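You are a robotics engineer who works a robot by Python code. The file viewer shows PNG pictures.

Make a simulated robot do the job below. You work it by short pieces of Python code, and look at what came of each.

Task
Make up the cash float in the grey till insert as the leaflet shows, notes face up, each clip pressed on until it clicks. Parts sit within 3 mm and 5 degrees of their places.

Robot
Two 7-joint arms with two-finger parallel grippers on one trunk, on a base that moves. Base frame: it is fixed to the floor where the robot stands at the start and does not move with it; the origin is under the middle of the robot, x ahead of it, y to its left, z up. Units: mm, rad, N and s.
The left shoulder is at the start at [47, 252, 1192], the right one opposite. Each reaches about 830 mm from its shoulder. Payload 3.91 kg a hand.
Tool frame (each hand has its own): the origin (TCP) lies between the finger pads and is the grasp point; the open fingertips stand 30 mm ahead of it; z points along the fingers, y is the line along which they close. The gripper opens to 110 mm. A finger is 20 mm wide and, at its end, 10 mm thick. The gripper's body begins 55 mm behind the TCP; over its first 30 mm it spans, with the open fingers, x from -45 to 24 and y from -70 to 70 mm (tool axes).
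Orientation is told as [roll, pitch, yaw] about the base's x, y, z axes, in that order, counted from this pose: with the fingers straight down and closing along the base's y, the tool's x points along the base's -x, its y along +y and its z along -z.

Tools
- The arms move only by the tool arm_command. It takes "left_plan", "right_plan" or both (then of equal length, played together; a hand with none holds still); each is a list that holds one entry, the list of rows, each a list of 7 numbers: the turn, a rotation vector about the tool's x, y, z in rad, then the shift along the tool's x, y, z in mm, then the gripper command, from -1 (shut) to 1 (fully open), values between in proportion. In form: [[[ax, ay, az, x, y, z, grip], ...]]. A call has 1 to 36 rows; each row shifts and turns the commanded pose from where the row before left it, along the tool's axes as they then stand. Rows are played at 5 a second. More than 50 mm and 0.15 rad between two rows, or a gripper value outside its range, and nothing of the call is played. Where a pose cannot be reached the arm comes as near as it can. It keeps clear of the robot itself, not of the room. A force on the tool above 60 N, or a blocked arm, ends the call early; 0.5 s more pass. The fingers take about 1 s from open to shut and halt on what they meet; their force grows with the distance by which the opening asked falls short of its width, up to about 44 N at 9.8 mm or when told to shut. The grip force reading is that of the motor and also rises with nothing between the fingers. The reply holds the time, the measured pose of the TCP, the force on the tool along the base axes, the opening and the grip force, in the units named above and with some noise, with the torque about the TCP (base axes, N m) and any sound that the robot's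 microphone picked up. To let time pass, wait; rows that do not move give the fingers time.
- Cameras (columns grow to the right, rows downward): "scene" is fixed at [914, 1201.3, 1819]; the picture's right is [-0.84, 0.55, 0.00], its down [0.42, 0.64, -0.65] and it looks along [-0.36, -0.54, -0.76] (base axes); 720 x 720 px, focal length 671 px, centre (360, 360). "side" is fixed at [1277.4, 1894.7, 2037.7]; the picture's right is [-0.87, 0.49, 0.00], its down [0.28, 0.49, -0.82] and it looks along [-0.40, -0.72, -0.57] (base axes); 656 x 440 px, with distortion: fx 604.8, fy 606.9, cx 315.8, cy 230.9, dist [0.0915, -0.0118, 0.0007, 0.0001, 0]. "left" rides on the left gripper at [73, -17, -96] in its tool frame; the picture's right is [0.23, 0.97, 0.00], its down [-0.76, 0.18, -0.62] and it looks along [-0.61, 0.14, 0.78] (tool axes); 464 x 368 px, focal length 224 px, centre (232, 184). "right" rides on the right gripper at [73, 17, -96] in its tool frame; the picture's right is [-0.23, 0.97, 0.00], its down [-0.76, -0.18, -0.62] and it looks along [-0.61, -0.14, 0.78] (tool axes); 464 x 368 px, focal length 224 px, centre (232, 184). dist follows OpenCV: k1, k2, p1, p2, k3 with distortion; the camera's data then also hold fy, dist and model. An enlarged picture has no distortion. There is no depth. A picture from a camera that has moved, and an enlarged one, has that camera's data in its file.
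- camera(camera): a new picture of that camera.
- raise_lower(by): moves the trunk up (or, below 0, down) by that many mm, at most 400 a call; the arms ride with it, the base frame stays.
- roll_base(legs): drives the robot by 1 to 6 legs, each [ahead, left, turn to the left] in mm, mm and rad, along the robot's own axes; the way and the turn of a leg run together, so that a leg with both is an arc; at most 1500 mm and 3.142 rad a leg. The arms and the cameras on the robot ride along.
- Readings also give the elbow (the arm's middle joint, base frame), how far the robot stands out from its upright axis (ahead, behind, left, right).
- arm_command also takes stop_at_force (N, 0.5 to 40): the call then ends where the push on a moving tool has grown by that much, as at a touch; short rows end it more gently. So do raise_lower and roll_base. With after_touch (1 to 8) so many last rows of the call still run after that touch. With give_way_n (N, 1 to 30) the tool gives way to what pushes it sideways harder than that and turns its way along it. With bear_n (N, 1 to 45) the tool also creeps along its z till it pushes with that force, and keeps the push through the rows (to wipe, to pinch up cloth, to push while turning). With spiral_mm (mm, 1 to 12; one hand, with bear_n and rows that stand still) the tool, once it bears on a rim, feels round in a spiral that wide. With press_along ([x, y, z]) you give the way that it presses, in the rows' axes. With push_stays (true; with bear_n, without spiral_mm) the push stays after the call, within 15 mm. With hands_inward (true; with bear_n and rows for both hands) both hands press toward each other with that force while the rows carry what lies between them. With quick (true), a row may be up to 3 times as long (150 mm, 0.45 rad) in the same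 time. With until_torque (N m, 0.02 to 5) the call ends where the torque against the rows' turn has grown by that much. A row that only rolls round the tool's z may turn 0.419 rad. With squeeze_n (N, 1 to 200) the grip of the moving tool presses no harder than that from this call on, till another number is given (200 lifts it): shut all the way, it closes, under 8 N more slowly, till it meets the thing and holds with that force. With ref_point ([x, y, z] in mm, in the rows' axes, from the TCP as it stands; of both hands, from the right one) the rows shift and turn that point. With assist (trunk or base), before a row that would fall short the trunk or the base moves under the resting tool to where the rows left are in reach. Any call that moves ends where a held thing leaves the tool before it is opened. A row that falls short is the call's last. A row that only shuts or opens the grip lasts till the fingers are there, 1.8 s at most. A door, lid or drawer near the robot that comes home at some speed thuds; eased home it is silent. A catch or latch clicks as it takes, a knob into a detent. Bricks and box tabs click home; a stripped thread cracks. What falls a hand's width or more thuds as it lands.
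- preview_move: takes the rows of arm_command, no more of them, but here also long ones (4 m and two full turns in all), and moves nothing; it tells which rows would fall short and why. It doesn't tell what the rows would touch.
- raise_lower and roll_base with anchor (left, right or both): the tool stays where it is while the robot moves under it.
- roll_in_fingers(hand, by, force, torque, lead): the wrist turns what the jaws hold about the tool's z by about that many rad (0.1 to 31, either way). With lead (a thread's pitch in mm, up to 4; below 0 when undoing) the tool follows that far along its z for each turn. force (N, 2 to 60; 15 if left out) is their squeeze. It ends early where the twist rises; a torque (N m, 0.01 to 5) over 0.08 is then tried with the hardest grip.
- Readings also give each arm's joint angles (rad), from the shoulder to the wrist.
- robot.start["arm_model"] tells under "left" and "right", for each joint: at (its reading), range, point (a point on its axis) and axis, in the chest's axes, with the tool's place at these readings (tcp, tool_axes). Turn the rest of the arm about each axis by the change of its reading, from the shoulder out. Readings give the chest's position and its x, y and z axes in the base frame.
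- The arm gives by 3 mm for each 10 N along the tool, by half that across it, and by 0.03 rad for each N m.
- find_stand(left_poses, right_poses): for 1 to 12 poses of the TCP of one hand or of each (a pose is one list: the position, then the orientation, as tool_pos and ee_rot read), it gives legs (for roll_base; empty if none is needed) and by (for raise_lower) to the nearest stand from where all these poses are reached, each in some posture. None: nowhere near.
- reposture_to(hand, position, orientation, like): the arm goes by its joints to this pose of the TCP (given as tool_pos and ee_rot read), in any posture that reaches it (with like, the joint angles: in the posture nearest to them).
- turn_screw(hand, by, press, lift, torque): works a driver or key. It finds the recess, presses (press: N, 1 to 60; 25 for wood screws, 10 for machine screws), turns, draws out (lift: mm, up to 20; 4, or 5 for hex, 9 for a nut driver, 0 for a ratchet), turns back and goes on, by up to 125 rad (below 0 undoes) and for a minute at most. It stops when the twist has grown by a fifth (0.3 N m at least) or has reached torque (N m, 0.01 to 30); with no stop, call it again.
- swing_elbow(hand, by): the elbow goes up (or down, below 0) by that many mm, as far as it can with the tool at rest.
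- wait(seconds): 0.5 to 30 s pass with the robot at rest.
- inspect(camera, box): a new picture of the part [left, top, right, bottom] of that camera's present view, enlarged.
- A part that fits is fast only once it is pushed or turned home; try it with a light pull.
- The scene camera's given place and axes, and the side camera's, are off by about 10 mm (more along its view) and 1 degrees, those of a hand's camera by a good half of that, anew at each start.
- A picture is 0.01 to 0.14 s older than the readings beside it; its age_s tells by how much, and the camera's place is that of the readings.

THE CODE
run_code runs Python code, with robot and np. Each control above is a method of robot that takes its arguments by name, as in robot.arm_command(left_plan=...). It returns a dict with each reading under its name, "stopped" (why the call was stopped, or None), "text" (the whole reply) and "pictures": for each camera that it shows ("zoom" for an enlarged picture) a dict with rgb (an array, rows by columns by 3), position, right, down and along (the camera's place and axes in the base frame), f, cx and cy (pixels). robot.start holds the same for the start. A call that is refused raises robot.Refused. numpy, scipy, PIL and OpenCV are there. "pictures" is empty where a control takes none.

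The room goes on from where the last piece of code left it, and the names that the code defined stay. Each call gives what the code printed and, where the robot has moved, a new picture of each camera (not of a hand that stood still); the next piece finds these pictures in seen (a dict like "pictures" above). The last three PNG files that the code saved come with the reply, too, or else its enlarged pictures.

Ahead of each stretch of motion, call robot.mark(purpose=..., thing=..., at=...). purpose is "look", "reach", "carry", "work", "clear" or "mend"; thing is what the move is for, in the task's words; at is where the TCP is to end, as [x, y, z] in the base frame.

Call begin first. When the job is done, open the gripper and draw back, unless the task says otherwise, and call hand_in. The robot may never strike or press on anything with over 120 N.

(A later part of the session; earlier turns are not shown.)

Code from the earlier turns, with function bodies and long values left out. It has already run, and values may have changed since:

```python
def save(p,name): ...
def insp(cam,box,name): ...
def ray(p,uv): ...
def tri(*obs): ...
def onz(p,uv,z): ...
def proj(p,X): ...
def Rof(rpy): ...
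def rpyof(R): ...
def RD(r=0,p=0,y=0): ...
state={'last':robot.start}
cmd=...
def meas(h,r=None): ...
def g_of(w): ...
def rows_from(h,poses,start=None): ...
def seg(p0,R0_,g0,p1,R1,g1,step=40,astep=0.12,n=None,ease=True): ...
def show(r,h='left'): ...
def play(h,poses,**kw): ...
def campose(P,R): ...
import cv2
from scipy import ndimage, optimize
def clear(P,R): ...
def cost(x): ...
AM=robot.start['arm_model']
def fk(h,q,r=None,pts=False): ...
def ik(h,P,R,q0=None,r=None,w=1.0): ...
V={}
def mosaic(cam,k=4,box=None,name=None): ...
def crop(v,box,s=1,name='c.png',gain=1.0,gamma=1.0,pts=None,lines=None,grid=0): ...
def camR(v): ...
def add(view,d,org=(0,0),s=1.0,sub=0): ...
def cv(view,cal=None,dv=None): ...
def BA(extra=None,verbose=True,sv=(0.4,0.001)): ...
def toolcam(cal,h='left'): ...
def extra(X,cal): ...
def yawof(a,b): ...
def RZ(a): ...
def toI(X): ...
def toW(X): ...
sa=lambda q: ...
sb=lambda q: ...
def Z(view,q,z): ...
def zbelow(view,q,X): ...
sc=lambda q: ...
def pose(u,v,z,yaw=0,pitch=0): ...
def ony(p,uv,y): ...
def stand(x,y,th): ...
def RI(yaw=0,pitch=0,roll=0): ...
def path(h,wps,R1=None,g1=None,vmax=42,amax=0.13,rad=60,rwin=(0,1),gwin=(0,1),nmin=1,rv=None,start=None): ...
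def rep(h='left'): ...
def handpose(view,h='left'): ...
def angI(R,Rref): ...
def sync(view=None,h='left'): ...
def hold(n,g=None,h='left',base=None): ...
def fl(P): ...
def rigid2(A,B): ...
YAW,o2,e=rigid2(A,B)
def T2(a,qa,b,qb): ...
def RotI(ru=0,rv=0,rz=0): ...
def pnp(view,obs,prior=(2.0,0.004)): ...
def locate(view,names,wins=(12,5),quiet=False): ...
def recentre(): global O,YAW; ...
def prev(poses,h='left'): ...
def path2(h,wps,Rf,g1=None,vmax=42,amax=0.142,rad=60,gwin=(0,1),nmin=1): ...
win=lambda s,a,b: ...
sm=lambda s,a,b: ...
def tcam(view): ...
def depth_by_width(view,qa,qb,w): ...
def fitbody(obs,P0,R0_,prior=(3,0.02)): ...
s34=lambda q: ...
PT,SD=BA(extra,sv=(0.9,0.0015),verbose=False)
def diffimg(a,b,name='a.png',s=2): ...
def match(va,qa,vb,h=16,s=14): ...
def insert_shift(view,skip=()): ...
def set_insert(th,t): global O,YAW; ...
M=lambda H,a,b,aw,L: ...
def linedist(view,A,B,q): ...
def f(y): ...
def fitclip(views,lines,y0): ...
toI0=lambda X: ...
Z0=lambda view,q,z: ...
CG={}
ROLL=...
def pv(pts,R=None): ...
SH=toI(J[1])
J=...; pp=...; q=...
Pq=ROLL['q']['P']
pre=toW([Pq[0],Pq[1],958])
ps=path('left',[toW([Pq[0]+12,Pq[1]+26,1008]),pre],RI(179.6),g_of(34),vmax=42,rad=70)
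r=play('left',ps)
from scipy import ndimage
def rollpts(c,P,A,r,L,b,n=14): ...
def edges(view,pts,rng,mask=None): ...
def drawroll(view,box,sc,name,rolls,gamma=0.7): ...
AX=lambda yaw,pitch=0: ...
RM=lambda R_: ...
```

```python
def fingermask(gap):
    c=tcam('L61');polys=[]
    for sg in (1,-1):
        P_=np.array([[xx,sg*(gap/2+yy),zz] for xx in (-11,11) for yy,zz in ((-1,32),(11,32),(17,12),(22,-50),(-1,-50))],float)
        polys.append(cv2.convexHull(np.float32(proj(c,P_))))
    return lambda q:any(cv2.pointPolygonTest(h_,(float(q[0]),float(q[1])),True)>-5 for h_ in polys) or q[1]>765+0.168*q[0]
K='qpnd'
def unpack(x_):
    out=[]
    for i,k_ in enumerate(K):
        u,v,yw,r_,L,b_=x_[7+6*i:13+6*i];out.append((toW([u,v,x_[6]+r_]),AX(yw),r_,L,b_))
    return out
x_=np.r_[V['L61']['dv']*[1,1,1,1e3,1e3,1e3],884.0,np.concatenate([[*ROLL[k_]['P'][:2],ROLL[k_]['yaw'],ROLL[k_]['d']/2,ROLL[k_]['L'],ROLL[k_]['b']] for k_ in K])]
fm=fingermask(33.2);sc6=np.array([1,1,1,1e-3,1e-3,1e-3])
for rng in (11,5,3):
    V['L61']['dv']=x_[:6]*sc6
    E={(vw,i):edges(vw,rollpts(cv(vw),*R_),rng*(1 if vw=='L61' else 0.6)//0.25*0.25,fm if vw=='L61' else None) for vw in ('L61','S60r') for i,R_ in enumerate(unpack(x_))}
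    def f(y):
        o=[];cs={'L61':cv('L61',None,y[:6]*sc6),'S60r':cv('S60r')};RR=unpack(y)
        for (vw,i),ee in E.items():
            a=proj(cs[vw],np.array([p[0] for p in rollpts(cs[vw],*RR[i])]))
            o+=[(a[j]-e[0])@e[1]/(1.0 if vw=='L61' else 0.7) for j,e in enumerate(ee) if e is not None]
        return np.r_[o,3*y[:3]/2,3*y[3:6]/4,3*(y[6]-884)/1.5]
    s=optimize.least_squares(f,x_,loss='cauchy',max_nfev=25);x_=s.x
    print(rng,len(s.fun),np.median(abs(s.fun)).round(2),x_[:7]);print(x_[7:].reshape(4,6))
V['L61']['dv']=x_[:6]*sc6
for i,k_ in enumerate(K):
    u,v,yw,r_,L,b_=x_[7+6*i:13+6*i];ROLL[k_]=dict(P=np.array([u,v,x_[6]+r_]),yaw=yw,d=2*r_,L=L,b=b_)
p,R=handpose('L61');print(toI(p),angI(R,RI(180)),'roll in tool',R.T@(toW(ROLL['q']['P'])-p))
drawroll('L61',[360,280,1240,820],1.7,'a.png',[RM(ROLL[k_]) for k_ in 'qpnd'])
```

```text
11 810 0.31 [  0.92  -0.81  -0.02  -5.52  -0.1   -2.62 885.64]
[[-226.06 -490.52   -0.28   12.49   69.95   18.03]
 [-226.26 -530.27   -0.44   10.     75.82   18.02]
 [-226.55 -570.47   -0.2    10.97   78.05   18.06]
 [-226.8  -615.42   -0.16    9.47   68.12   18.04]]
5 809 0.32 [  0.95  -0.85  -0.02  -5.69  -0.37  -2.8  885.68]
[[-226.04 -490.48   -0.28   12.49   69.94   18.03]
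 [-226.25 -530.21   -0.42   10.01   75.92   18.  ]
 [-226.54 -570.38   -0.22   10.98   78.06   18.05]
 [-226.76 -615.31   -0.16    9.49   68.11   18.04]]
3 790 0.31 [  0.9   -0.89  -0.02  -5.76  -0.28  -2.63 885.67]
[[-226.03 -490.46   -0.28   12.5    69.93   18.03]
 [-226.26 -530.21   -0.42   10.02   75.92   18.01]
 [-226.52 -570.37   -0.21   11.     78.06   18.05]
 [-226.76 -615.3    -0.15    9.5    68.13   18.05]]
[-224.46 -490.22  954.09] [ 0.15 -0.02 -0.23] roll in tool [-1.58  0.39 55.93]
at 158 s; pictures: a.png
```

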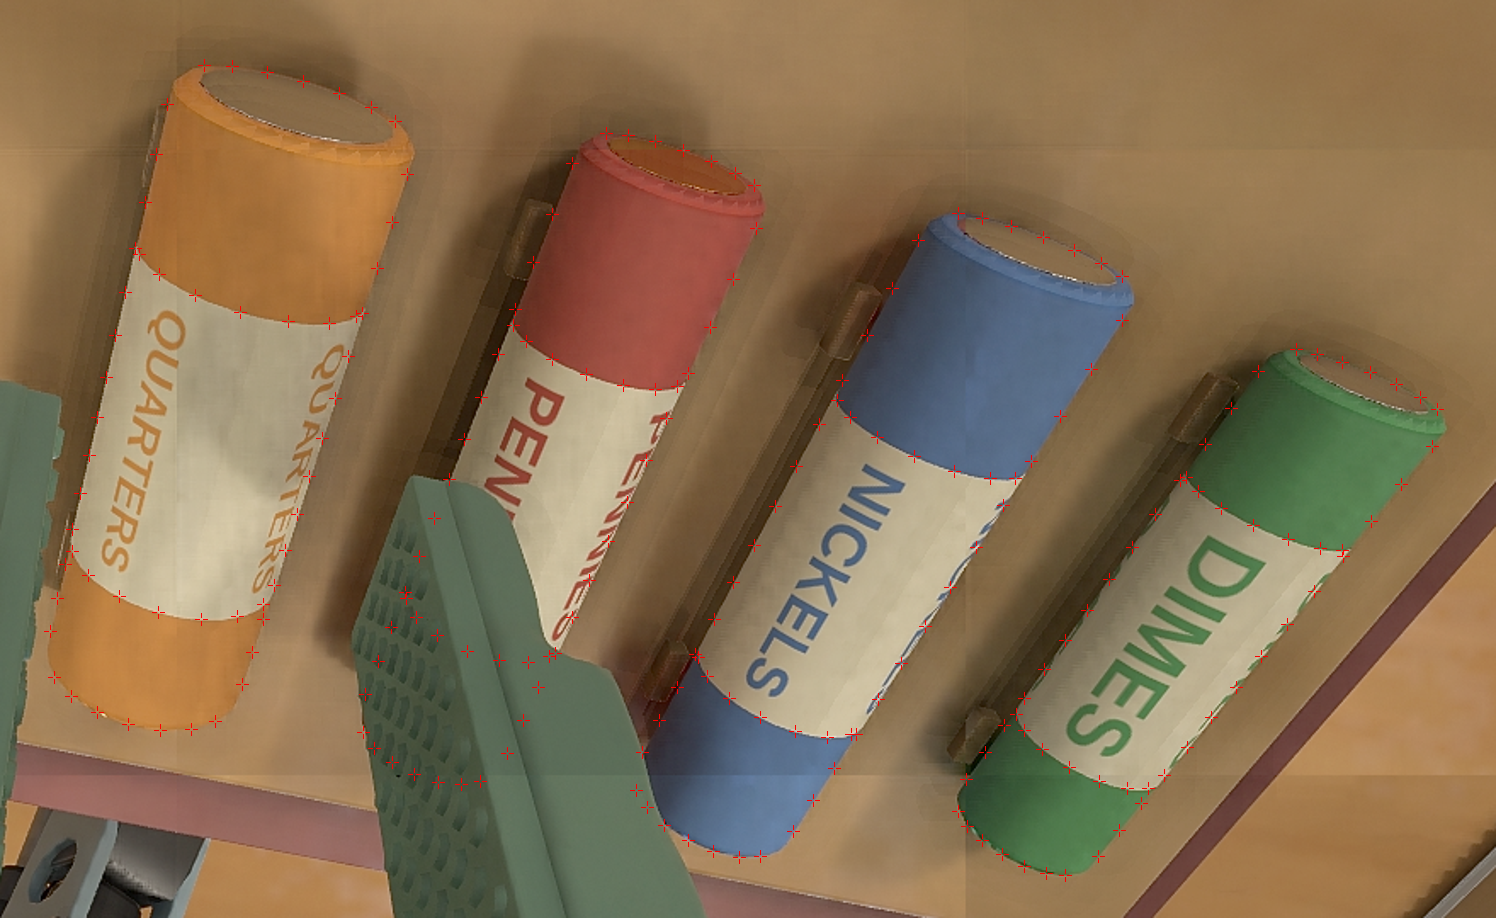

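```python
for k_,d_,L_ in zip('qpnd',(25,20,22,19),(70,76,78,68)): ROLL[k_].update(d=d_,L=L_,b=18.0)
print('rail end',Z('L61',(266,561),897),Z('L61',(272,515),885.7))
def fitroll(view,k_,P0,A0,gap,rngs=(12,5,3),pitch_prior=None,show_=True,name='a.png'):
    """roll pose in the tool frame from one left-camera picture (size known)"""
    R_=ROLL[k_];p,R=handpose(view);fm=fingermask(gap);c=cv(view)
    def body(y):
        A=np.array([1,y[3]/100,y[4]/100]);return (p+R@y[:3],R@A/np.linalg.norm(A),R_['d']/2,R_['L'],R_['b'])
    y=np.r_[P0,100*A0[1]/A0[0],100*A0[2]/A0[0]];y4=y[4]
    for rng in rngs:
        ee=edges(view,rollpts(c,*body(y),n=24),rng,fm)
        def f(y):
            a=proj(c,np.array([q[0] for q in rollpts(c,*body(y),n=24)]))
            return np.r_[[(a[j]-e[0])@e[1] for j,e in enumerate(ee) if e is not None],(y[4]-y4)/(pitch_prior or 3)]
        s=optimize.least_squares(f,y,loss='cauchy');y=s.x
    print(view,k_,'n',len(s.fun),'med',np.median(abs(s.fun)).round(2),'centre in tool',y[:3],'yaw,pitch deg',np.degrees(y[3:]/100))
    if show_: drawroll(view,[300,230,720,860],1.8,name,[body(y)])
    A=np.array([1,y[3]/100,y[4]/100]);return y[:3].copy(),A/np.linalg.norm(A)
sync('L61');p0=cmd['left']['p'].copy();Rr=cmd['left']['R']
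R1=RI(180-0.3);tg=toW(ROLL['q']['P'])-R1@[0,0.6,22.5]
ps=path('left',[tg+[0,0,20],tg],R1,None,vmax=9,rad=6,rwin=(0,0.5))
prev(ps)
r=play('left',ps,stop_at_force=4);rep()
mosaic('left',4,[116,0,464,276],'L62')
p,R=handpose('L62');cq,Aq=fitroll('L62','q',np.array([0,0.6,22.5]),np.array([1,0,0.]),33.2)
```

```text
rail end [-243.03 -450.16  897.  ] [-238.61 -448.93  885.7 ]
6 every row is in reach
t 160.1 stop None pos [524.9, 90.2, 922.7] rpy [  -0.06    0.17 -169.54] F [-0.3, 0.2, -0.3] T [-0.01, -0.01, 0.02] gap 33.2 gf 0.0
    left joints allow a turn about the tool's z of [5.061, -1.047]
  I meas [-225.88 -491.33  922.7 ] cmd [-226.02 -489.86  920.66] rot err [ 0.06 -0.17 -0.01] F(I) [-0.26  0.25 -0.3 ] q [1.545, 0.611, -1.414, 2.185, -1.878, 1.695, 1.979] elbow [-127. -199. 1083.]
L62 q n 172 med 0.38 centre in tool [-0.62 -0.71 23.81] yaw,pitch deg [-0.04 -0.11]
at 160 s; pictures: scene, left, side, L62.png, a.png
```

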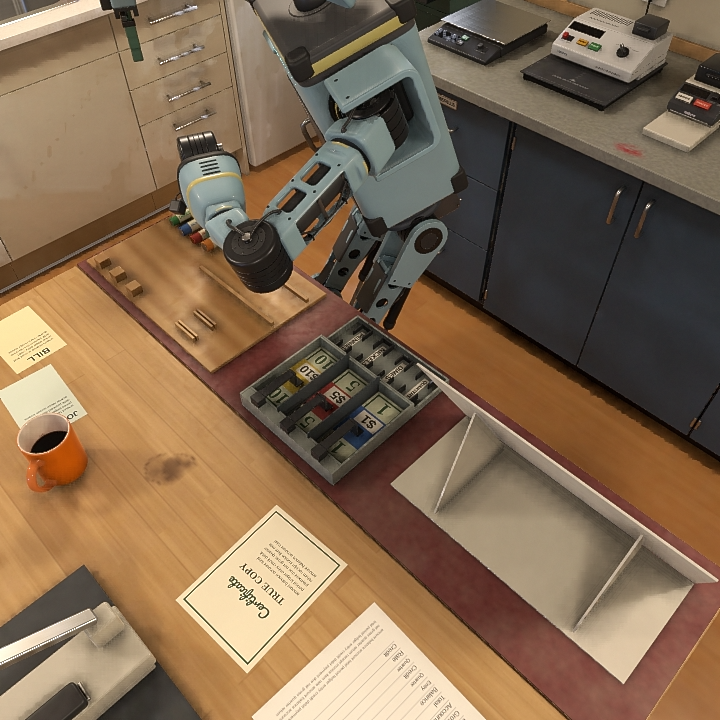

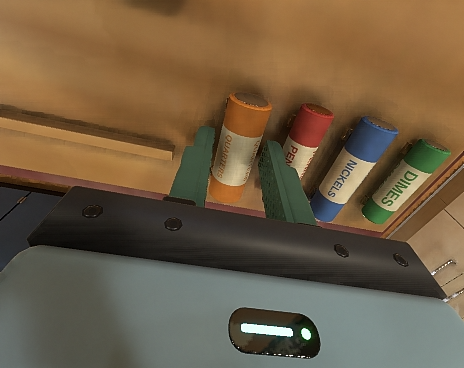

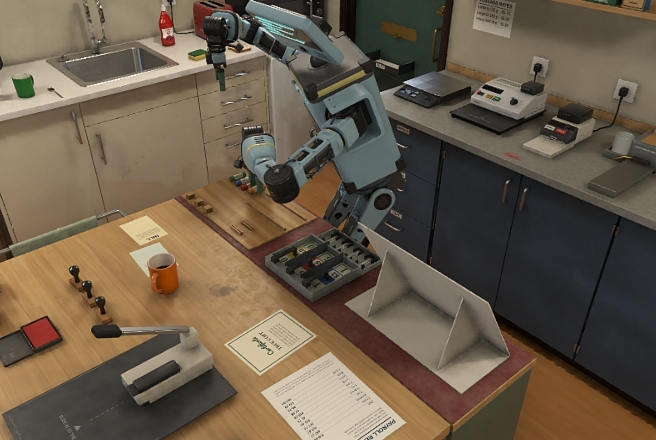

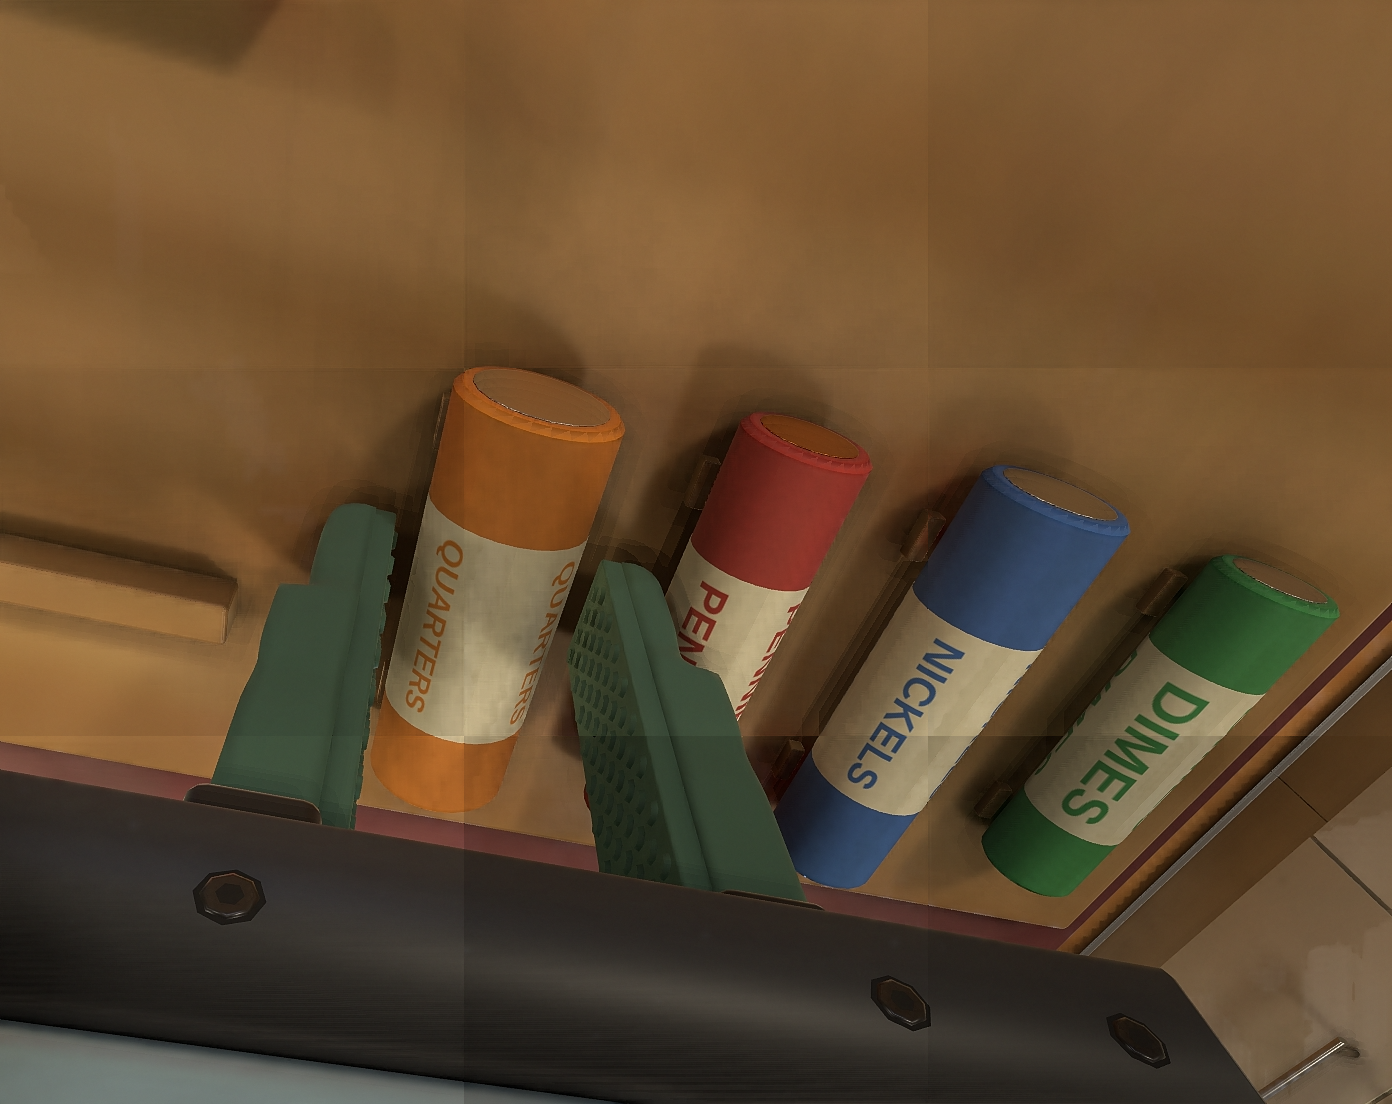

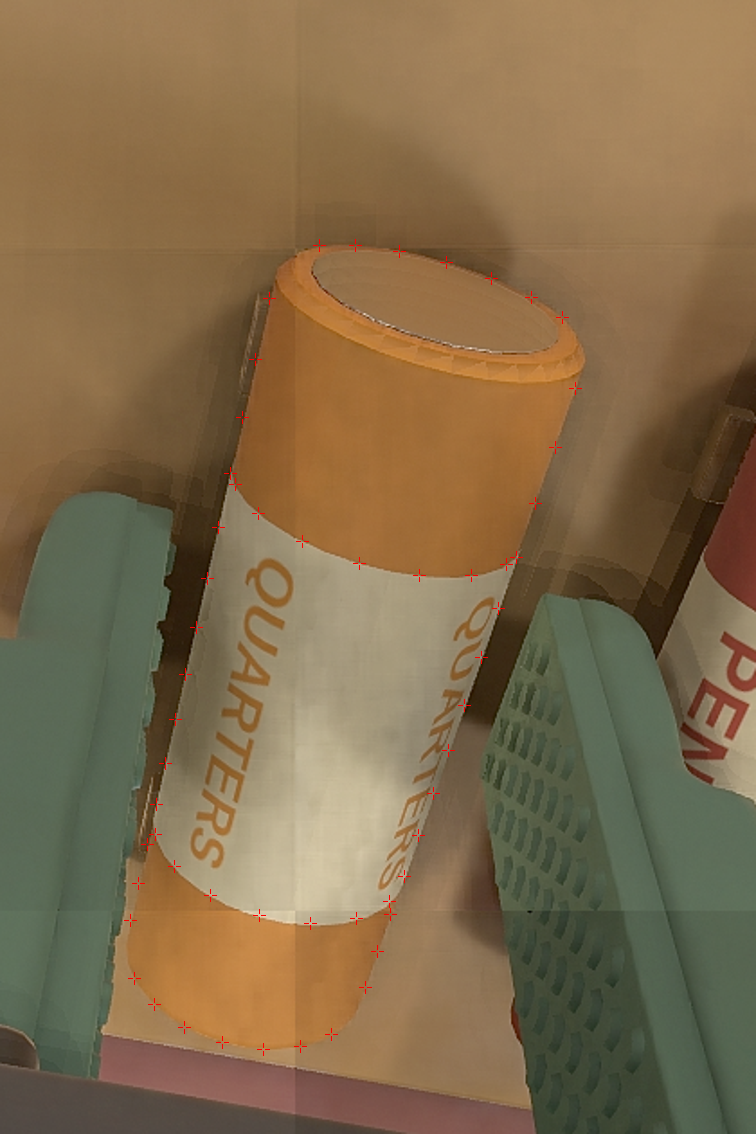

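```python
def carry_path(k_,zc,p0):
    s0=toI(p0);cg=CG[k_];hz=cg['z']+9+ROLL[k_]['d']/2+zc
    wps=[[s0[0],s0[1],995],[-155,-310,1003],[-155,-150,1003],[cg['u'],cg['v']-1,990],[cg['u'],cg['v']-1,hz]]
    ps=path('left',[toW(w) for w in wps],RI(180),-1,vmax=41,rad=[50,80,80,35],rwin=(0.2,0.8))
    print('min dist',min(np.linalg.norm((toI(P)+[0,0,190]-SH)) for P,_,_ in ps));return ps
r=play('left',hold(4,-1));rep()
assert 22<r['left_finger_gap']<25.5
sync(None)
ps=carry_path('q',23.8,cmd['left']['p']);t_=prev(ps)
assert 'every row' in t_
robot.mark(purpose='carry',thing='roll of quarters',at=fl(toW([CG['q']['u'],CG['q']['v'],918.5])))
r=play('left',ps);rep();print(r.get('heard'))
mosaic('left',4,[116,0,464,276],'L63');mosaic('scene',6,[340,310,460,430],'S63')
```

```text
t 161.3 stop None pos [524.7, 90.7, 922.8] rpy [  -0.06    0.17 -169.54] F [-0.7, 2.2, 0.3] T [0.07, 0.03, 0.02] gap 23.9 gf 44.2
    left joints allow a turn about the tool's z of [5.061, -1.047]
  I meas [-225.98 -490.8   922.8 ] cmd [-226.02 -489.86  920.66] rot err [ 0.06 -0.17 -0.01] F(I) [-0.28  2.29  0.3 ] q [1.545, 0.611, -1.415, 2.187, -1.878, 1.696, 1.979] elbow [-127. -199. 1083.]
min dist 288.3836564924013
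19 every row is in reach
t 165.4 stop None pos [411.3, 648.5, 940.4] rpy [  -0.11   -0.11 -169.25] F [-0.4, 0.1, -1.0] T [0.01, 0.03, -0.02] gap 23.9 gf 44.2
    left joints allow a turn about the tool's z of [3.142, -2.793]
  I meas [-233.16   78.37  940.4 ] cmd [-228.67   79.8   941.  ] rot err [ 0.11  0.11 -0.02] F(I) [-0.37  0.17 -1.  ] q [1.623, 2.354, -1.696, 2.065, -1.538, 1.161, 0.145] elbow [-517.   90. 1251.]
None
at 165 s; pictures: scene, left, side, L63.png, S63.png
```

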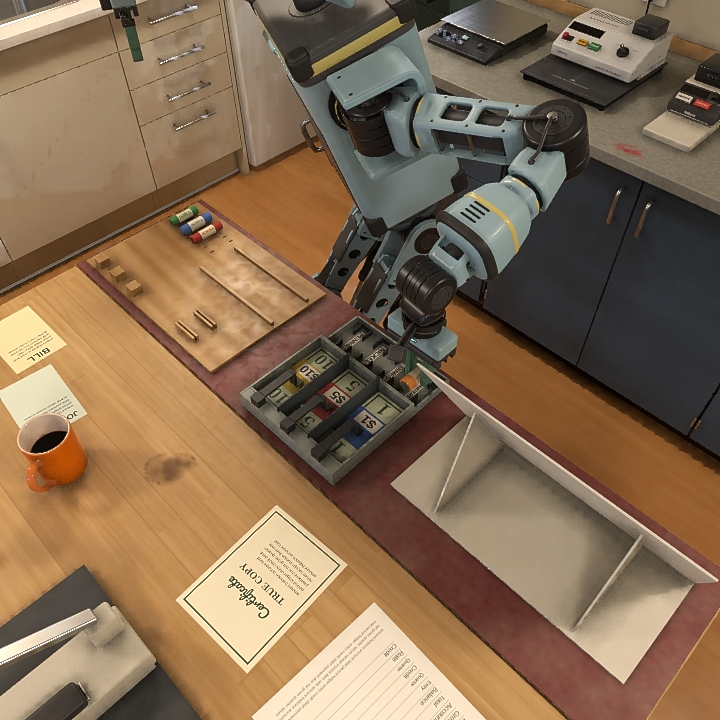

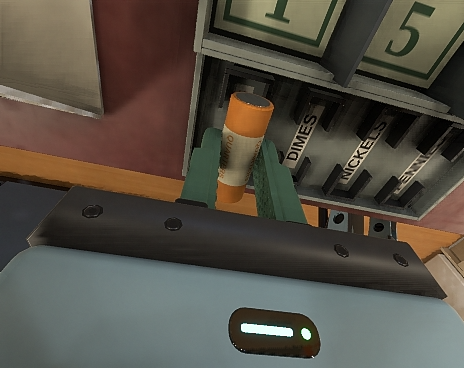

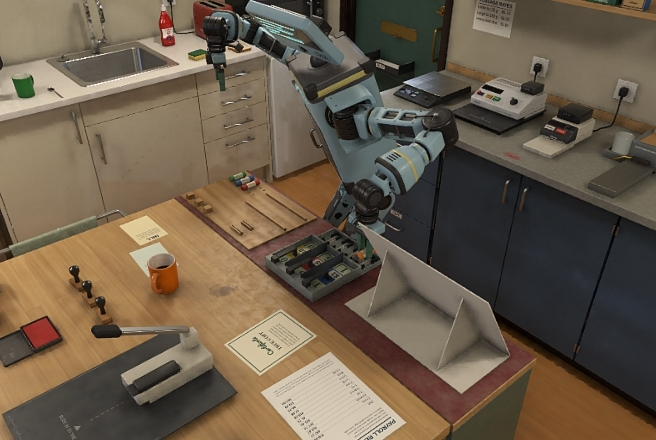

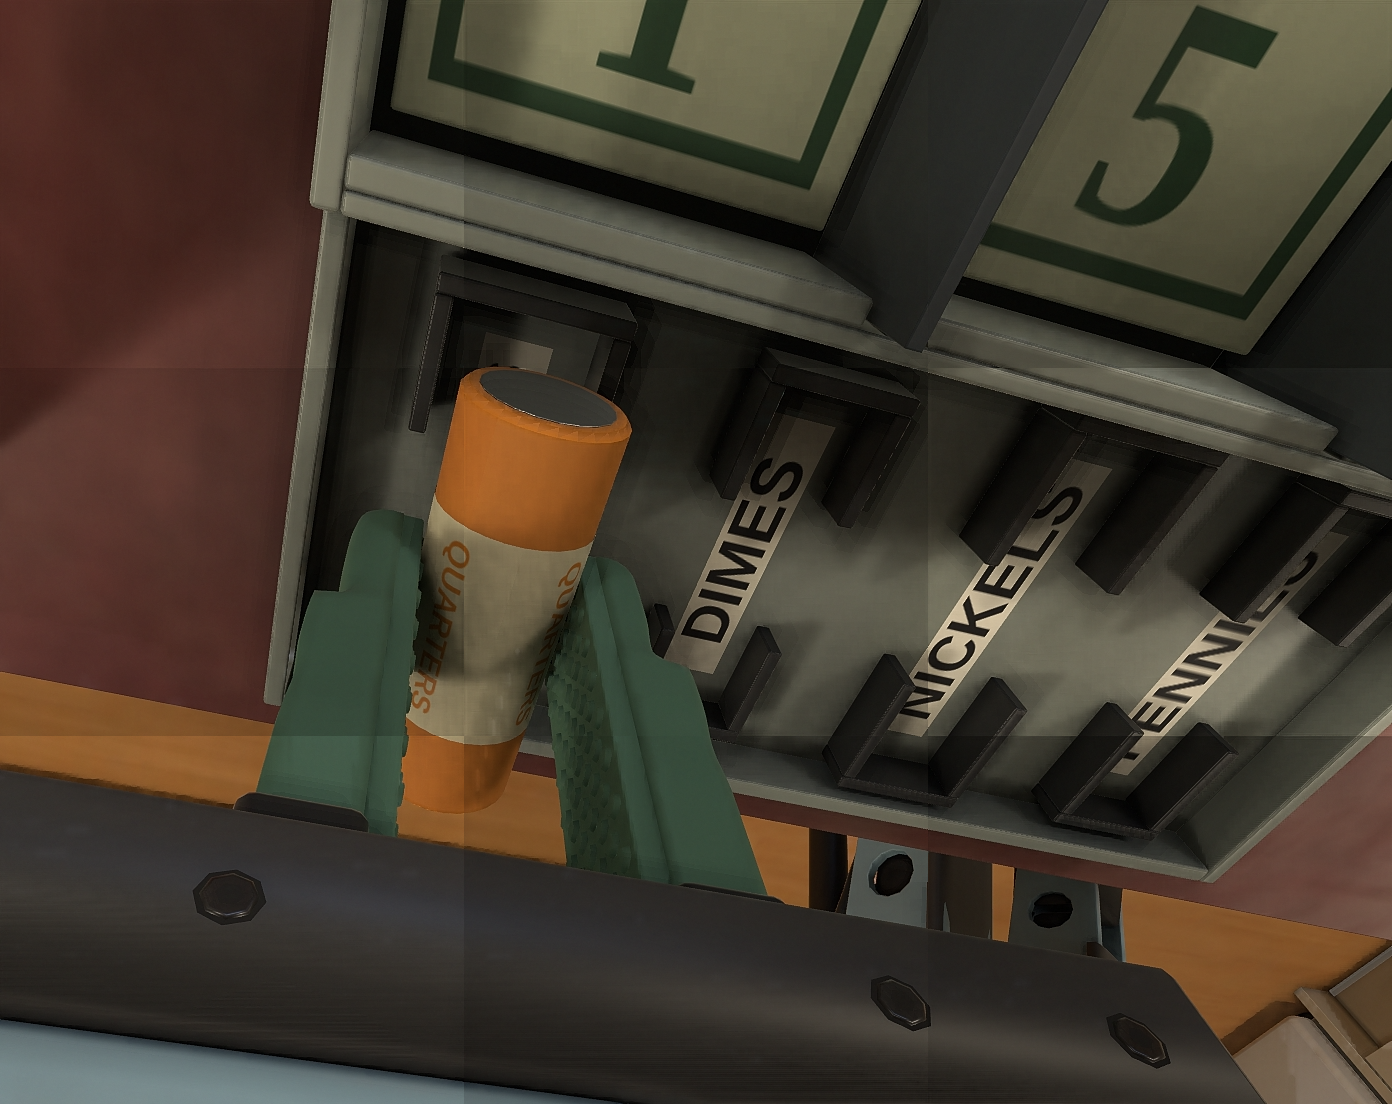

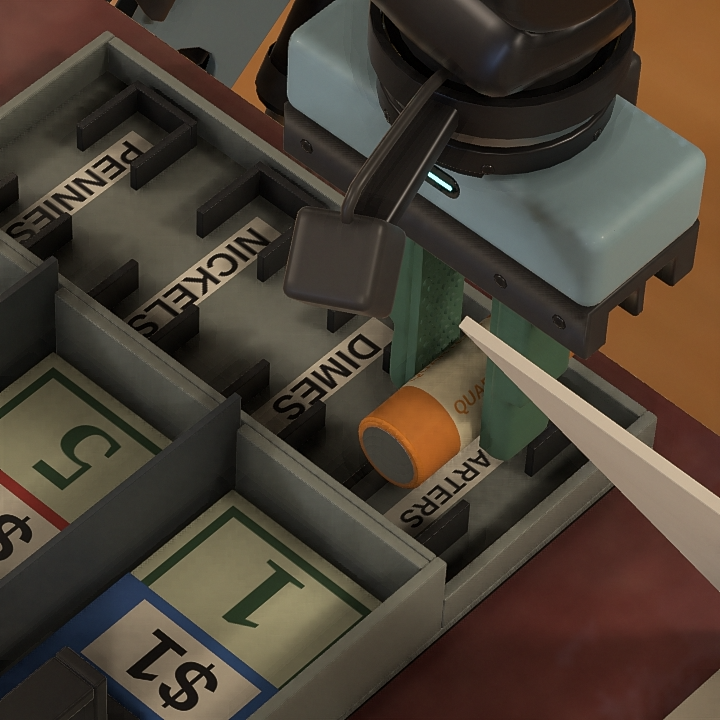

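```python
VC=dict(q=80.9,d=27.0,n=-26.85,p=-80.8);UC=-228.65
LB={}
for k_ in 'qdnp':
    for a_,su in (('f',1),('n',-1)):
        for b_,sv in (('l',1),('r',-1)): LB[k_+a_+b_]=toW([UC+su*(ROLL[k_]['L']/2-6),VC[k_]+6*sv,882.25])
CP={}
for k_ in 'qdnp':
    w=ROLL[k_]['d']/2+.8;L=ROLL[k_]['L']/2+.8;z=CG[k_]['z']
    for a_,du in (('fe',L),('ff',14.2),('nf',-14.2),('ne',-L)):
        for b_,sv in (('l',1),('r',-1)): CP[k_+a_+b_]=toW([UC+du,VC[k_]+w*sv,z])
def sub(view,q,w=4):
    g=cv2.GaussianBlur(cv2.cvtColor(V[view]['rgb'],cv2.COLOR_RGB2GRAY),(0,0),0.8).astype(np.float32)
    return (cv2.cornerSubPix(g,np.float32([[np.array(q)-0.5]]),(w,w),(-1,-1),(3,40,0.01))[0,0]+0.5).astype(float)
def loc(view,picks,prior=(3.0,0.005)):
    obs=[(LB[n],sub(view,q)) for n,q in picks.items()]
    e=pnp(view,obs,prior);print(view,dict(zip(picks,e.round(1).tolist())),V[view]['dv'][:3],V[view]['dv'][3:]*1e3)
    p,R=handpose(view);print('hand',toI(p),angI(R,RI(180)));return p,R
def overlay(view,box,sc,name): crop(view,box,sc,name,gamma=0.5,pts=[proj(cv(view),X) for X in list(LB.values())+list(CP.values())+[PT['nnl'],PT['cnl'],PT['nnr']]])
p,R=loc('L63',dict(qfr=(552.5,348),dfr=(836,426),dnr=(713,674),nfr=(1111,467),nnr=(920,736),pnr=(1128,776)))
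cq,Aq=fitroll('L63','q',cq,Aq,23.9,name='b.png')
print('roll',toI(p+R@cq),RZ(YAW).T@R@Aq)
overlay('L63',[250,170,1392,900],1.4,'a.png')
crop('S63',[330,330,560,560],4,'c.png',gamma=0.7,pts=[proj(cv('S63'),q[0]) for q in rollpts(cv('S63'),p+R@cq,R@Aq,12.5,70,18,n=7)])
```

```text
L63 {'qfr': 0.1, 'dfr': 0.2, 'dnr': 0.2, 'nfr': 0.1, 'nnr': 0.1, 'pnr': 0.2} [ 1.25 -0.1  -2.25] [-1.76  0.6  -0.11]
hand [-231.56   79.1   942.13] [0.11 0.21 0.  ]
L63 q n 107 med 0.46 centre in tool [-0.46  0.22 23.68] yaw,pitch deg [-0.04 -0.05]
roll [-232.1    78.93  918.45] [ 1.  0. -0.]
at 165 s; pictures: b.png, a.png, c.png
```

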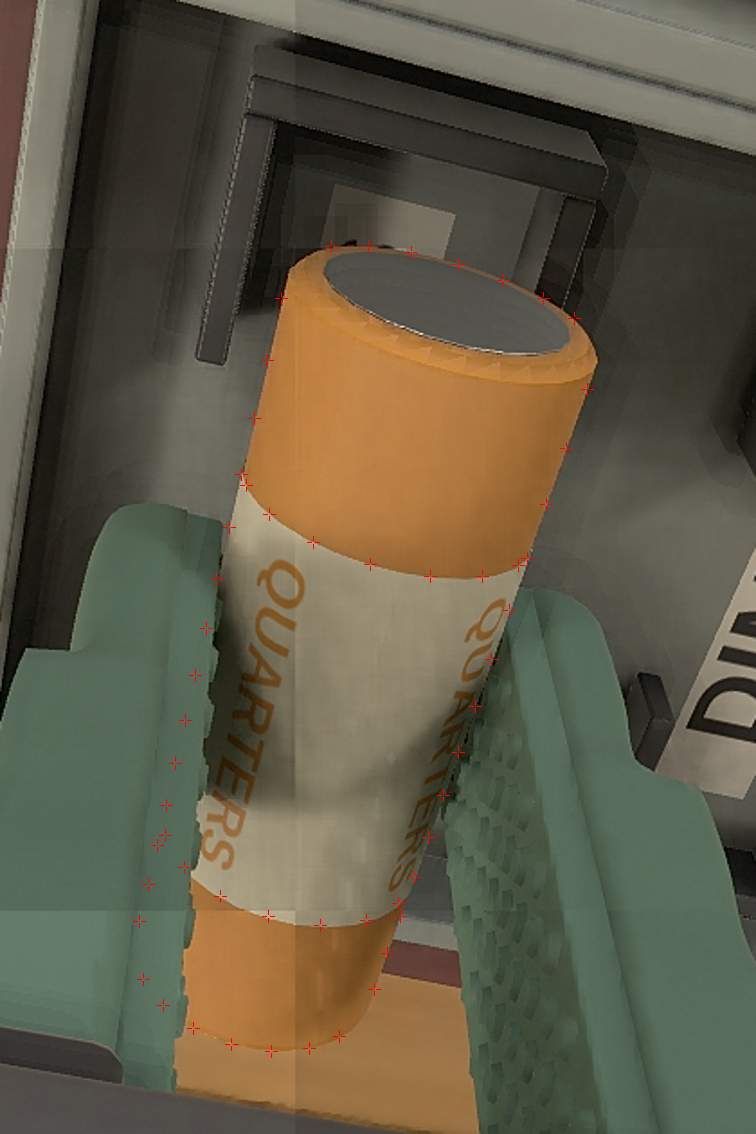

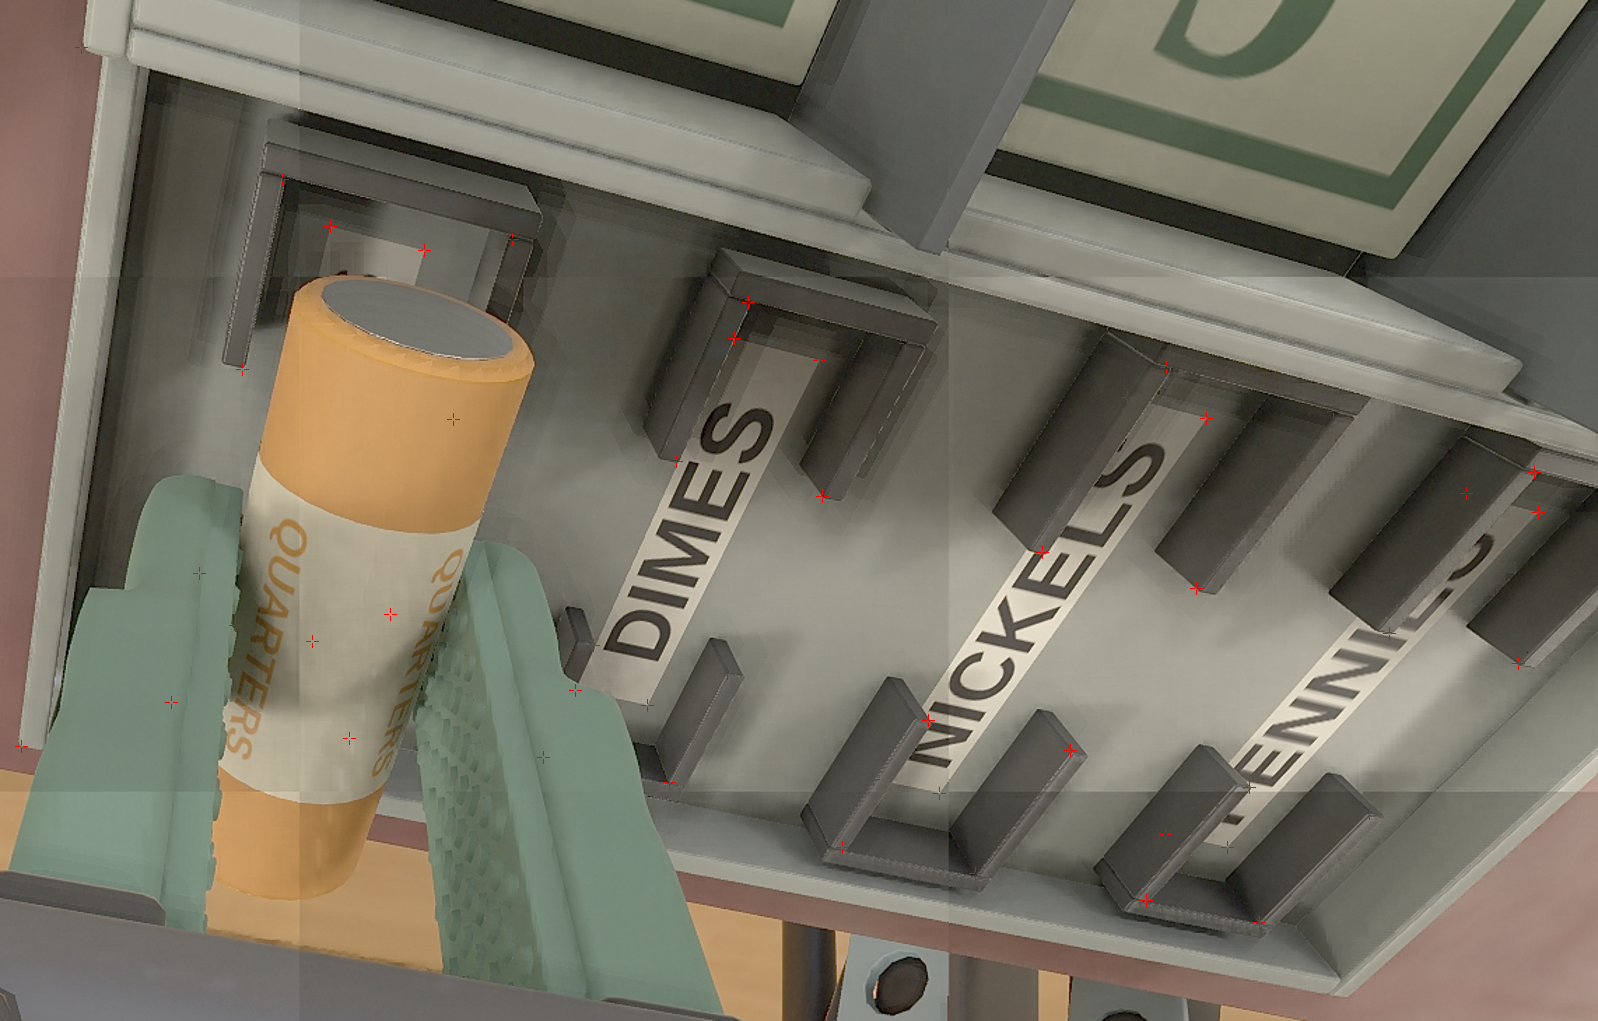

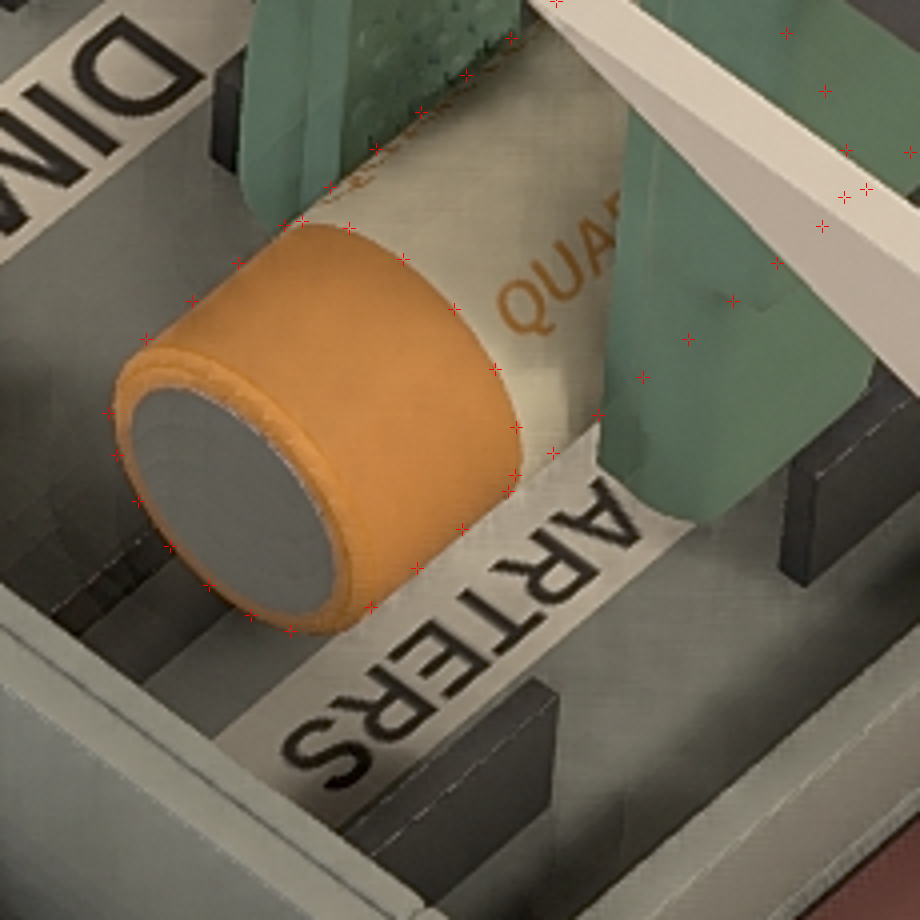

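```python
def boxes():
    B=[]
    for k_ in 'qdnp':
        w=ROLL[k_]['d']/2+.8;L=ROLL[k_]['L']/2+.8;z=CG[k_]['z'];v=VC[k_]
        for su in (1,-1):
            B.append(([UC+su*L,v-w-3,882],[UC+su*(L+3),v+w+3,z]))
            for sv in (1,-1): B.append(([UC+su*14.2,v+sv*w,882],[UC+su*L,v+sv*(w+3),z]))
    B.append(([-182.3,-115,882],[-176,115,913.6]))
    return [(np.minimum(a,b),np.maximum(a,b)) for a,b in B]
BX=boxes();PLACED=[]
def visible(view,X,held=None,mg=0.7):
    c=cv(view);o=toI(c['position']);x=toI(X);T_=x+np.linspace(0.02,0.6,240)[:,None]*(o-x)
    for a,b in BX:
        if np.any(np.all((T_>a-mg)&(T_<b+mg),1)&(T_[:,2]>x[2]+1.0)): return False
    for P,r_,L in [(np.array([UC,VC[k_],882.2+ROLL[k_]['d']/2]),ROLL[k_]['d']/2,ROLL[k_]['L']) for k_ in PLACED]+([held] if held else []):
        d=T_-P
        if np.any((abs(d[:,0])<L/2+1.5)&(np.hypot(d[:,1],d[:,2])<r_+1.5)): return False
    return True
def autoloc(view,dv0,k_,cq,gap,quiet=False):
    V[view]['dv']=np.array(dv0,float).copy();fm=fingermask(gap);H,W=V[view]['rgb'].shape[:2]
    g=cv2.GaussianBlur(cv2.cvtColor(V[view]['rgb'],cv2.COLOR_RGB2GRAY),(0,0),0.9).astype(np.float32)
    for rng in (14,6,3,3):
        p,R=handpose(view);held=(toI(p+R@cq),ROLL[k_]['d']/2,ROLL[k_]['L']) if k_ else None;c=cv(view);X=[];Q=[];N=[]
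        for kk in 'qdnp':
            if kk in PLACED: continue
            cs=[LB[kk+n] for n in ('fl','fr','nr','nl')];mid=np.mean(cs,0)
            for i in range(4):
                a,b=cs[i],cs[(i+1)%4]
                for t in (np.linspace(0.2,0.8,7) if i%2==0 else np.linspace(0.04,0.96,22)):
                    x=a+(b-a)*t;q=proj(c,x)
                    if not(20<q[0]<W-20 and 20<q[1]<H-20) or fm(q) or not visible(view,x,held): continue
                    tt=proj(c,x+(b-a)*.01)-q;tt/=np.linalg.norm(tt);nn=np.array([-tt[1],tt[0]])
                    if (proj(c,mid)-q)@nn<0: nn=-nn
                    s=np.arange(-rng-1,rng+1.01,.25);pr=sum(ndimage.map_coordinates(g,[(q+k*tt)[1]-.5+s*nn[1],(q+k*tt)[0]-.5+s*nn[0]],order=1) for k in (-2,0,2))/3
                    G=np.log(pr[8:]+3)-np.log(pr[:-8]+3);ok=[j for j in range(1,len(G)-1) if G[j]>0.12 and G[j]>=G[j-1] and G[j]>G[j+1] and pr[j]>0.4*pr[j+8]]
                    if not ok: continue
                    G2=pr[8:]-pr[:-8];j=ok[0] if rng>3 else max(ok,key=lambda j:G[j]);j0=max(0,j-4);j=j0+np.argmax(G2[j0:j+5])
                    X.append(x);Q.append(q+s[4+j]*nn);N.append(nn)
        X,Q,N=map(np.array,(X,Q,N))
        f=lambda y:np.r_[((proj(cv(view,None,y*sc6),X)-Q)*N).sum(1)/(1.5 if rng>6 else .7),y[:3]/2,y[3:]/3]
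        s=optimize.least_squares(f,V[view]['dv']/sc6,loss='cauchy');V[view]['dv']=s.x*sc6
    p,R=handpose(view);res=abs(s.fun[:-6])*.7
    print(view,'n',len(X),'med',np.median(res).round(2),'in',np.mean(res<1).round(2),'dv',s.x.round(1),'hand',toI(p),angI(R,RI(180)))
    if k_: print('  roll',toI(p+R@cq)-[UC,VC[k_],882.2+ROLL[k_]['d']/2],'axis',np.degrees((RZ(YAW).T@R@Aq)[1:]))
    return p,R
dvk=V['L63']['dv'].copy();autoloc('L63',np.zeros(6),'q',cq,23.9);autoloc('L63',dvk,'q',cq,23.9)
```

```text
L63 n 123 med 0.03 in 1.0 dv [ 1.1 -0.1 -2.1 -1.7  1.3  0.1] hand [-231.65   79.11  942.01] [0.07 0.2  0.02]
  roll [-3.54 -1.98 23.64] axis [ 0.06 -0.15]
L63 n 123 med 0.02 in 1.0 dv [ 1.1 -0.1 -2.1 -1.5  1.3  0. ] hand [-231.65   79.11  942.04] [0.07 0.19 0.02]
  roll [-3.54 -1.97 23.66] axis [ 0.06 -0.14]
at 165 s; pictures: none, as the robot has not moved
```

```python
def err(view,k_,cq):
    p,R=handpose(view);return toI(p+R@cq)-[UC,VC[k_],882.2+ROLL[k_]['d']/2]
def over(view,k_,cq,Aq,gain=0.85,above=1.8):
    sync(view);p0=cmd['left']['p'].copy();Rr=cmd['left']['R'];e=err(view,k_,cq);a=RZ(YAW).T@Rr@Aq
    R1=RotI(0,np.degrees(a[2]),-np.degrees(a[1]))@Rr if np.hypot(a[1],a[2])>0.007 else Rr
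    dz=e[2]-(CG[k_]['z']-882.2+above);c1=p0+Rr@cq+RZ(YAW)@[-gain*e[0],-gain*e[1],-dz];tg=c1-R1@cq
    return path('left',[tg+[0,0,0.4*dz],tg],R1,-1,vmax=4,rad=3,rwin=(0,0.6))
def snap(name,prevname,k_,cq,gap):
    v=mosaic('left',4,[116,0,464,276]);V[name]=v;return autoloc(name,V[prevname]['dv']*0.7,k_,cq,gap)
ps=over('L63','q',cq,Aq)
r=play('left',ps,stop_at_force=3);rep()
p,R=snap('L64','L63','q',cq,23.9)
overlay('L64',[250,170,1000,850],1.2,'a.png')
```

```text
t 166.6 stop None pos [416.2, 651.4, 930.8] rpy [  -0.06   -0.11 -169.19] F [0.4, 0.6, -2.5] T [0.01, 0.01, 0.0] gap 23.9 gf 44.3
    left joints allow a turn about the tool's z of [3.142, -2.793]
  I meas [-227.81   80.3   930.8 ] cmd [-228.65   80.79  933.68] rot err [-0.02 -0.07  0.02] F(I) [ 0.51  0.51 -2.5 ] q [1.642, 2.332, -1.723, 2.046, -1.553, 1.155, 0.152] elbow [-509.   92. 1245.]
L64 n 107 med 0.2 in 0.99 dv [-0.3  1.4  0.8  3.7  9.8  0.2] hand [-228.57   79.69  930.32] [-0.26 -0.29  0.38]
  roll [-0.26 -1.54 11.94] axis [0.42 0.33]
at 167 s; pictures: scene, left, side, a.png
```

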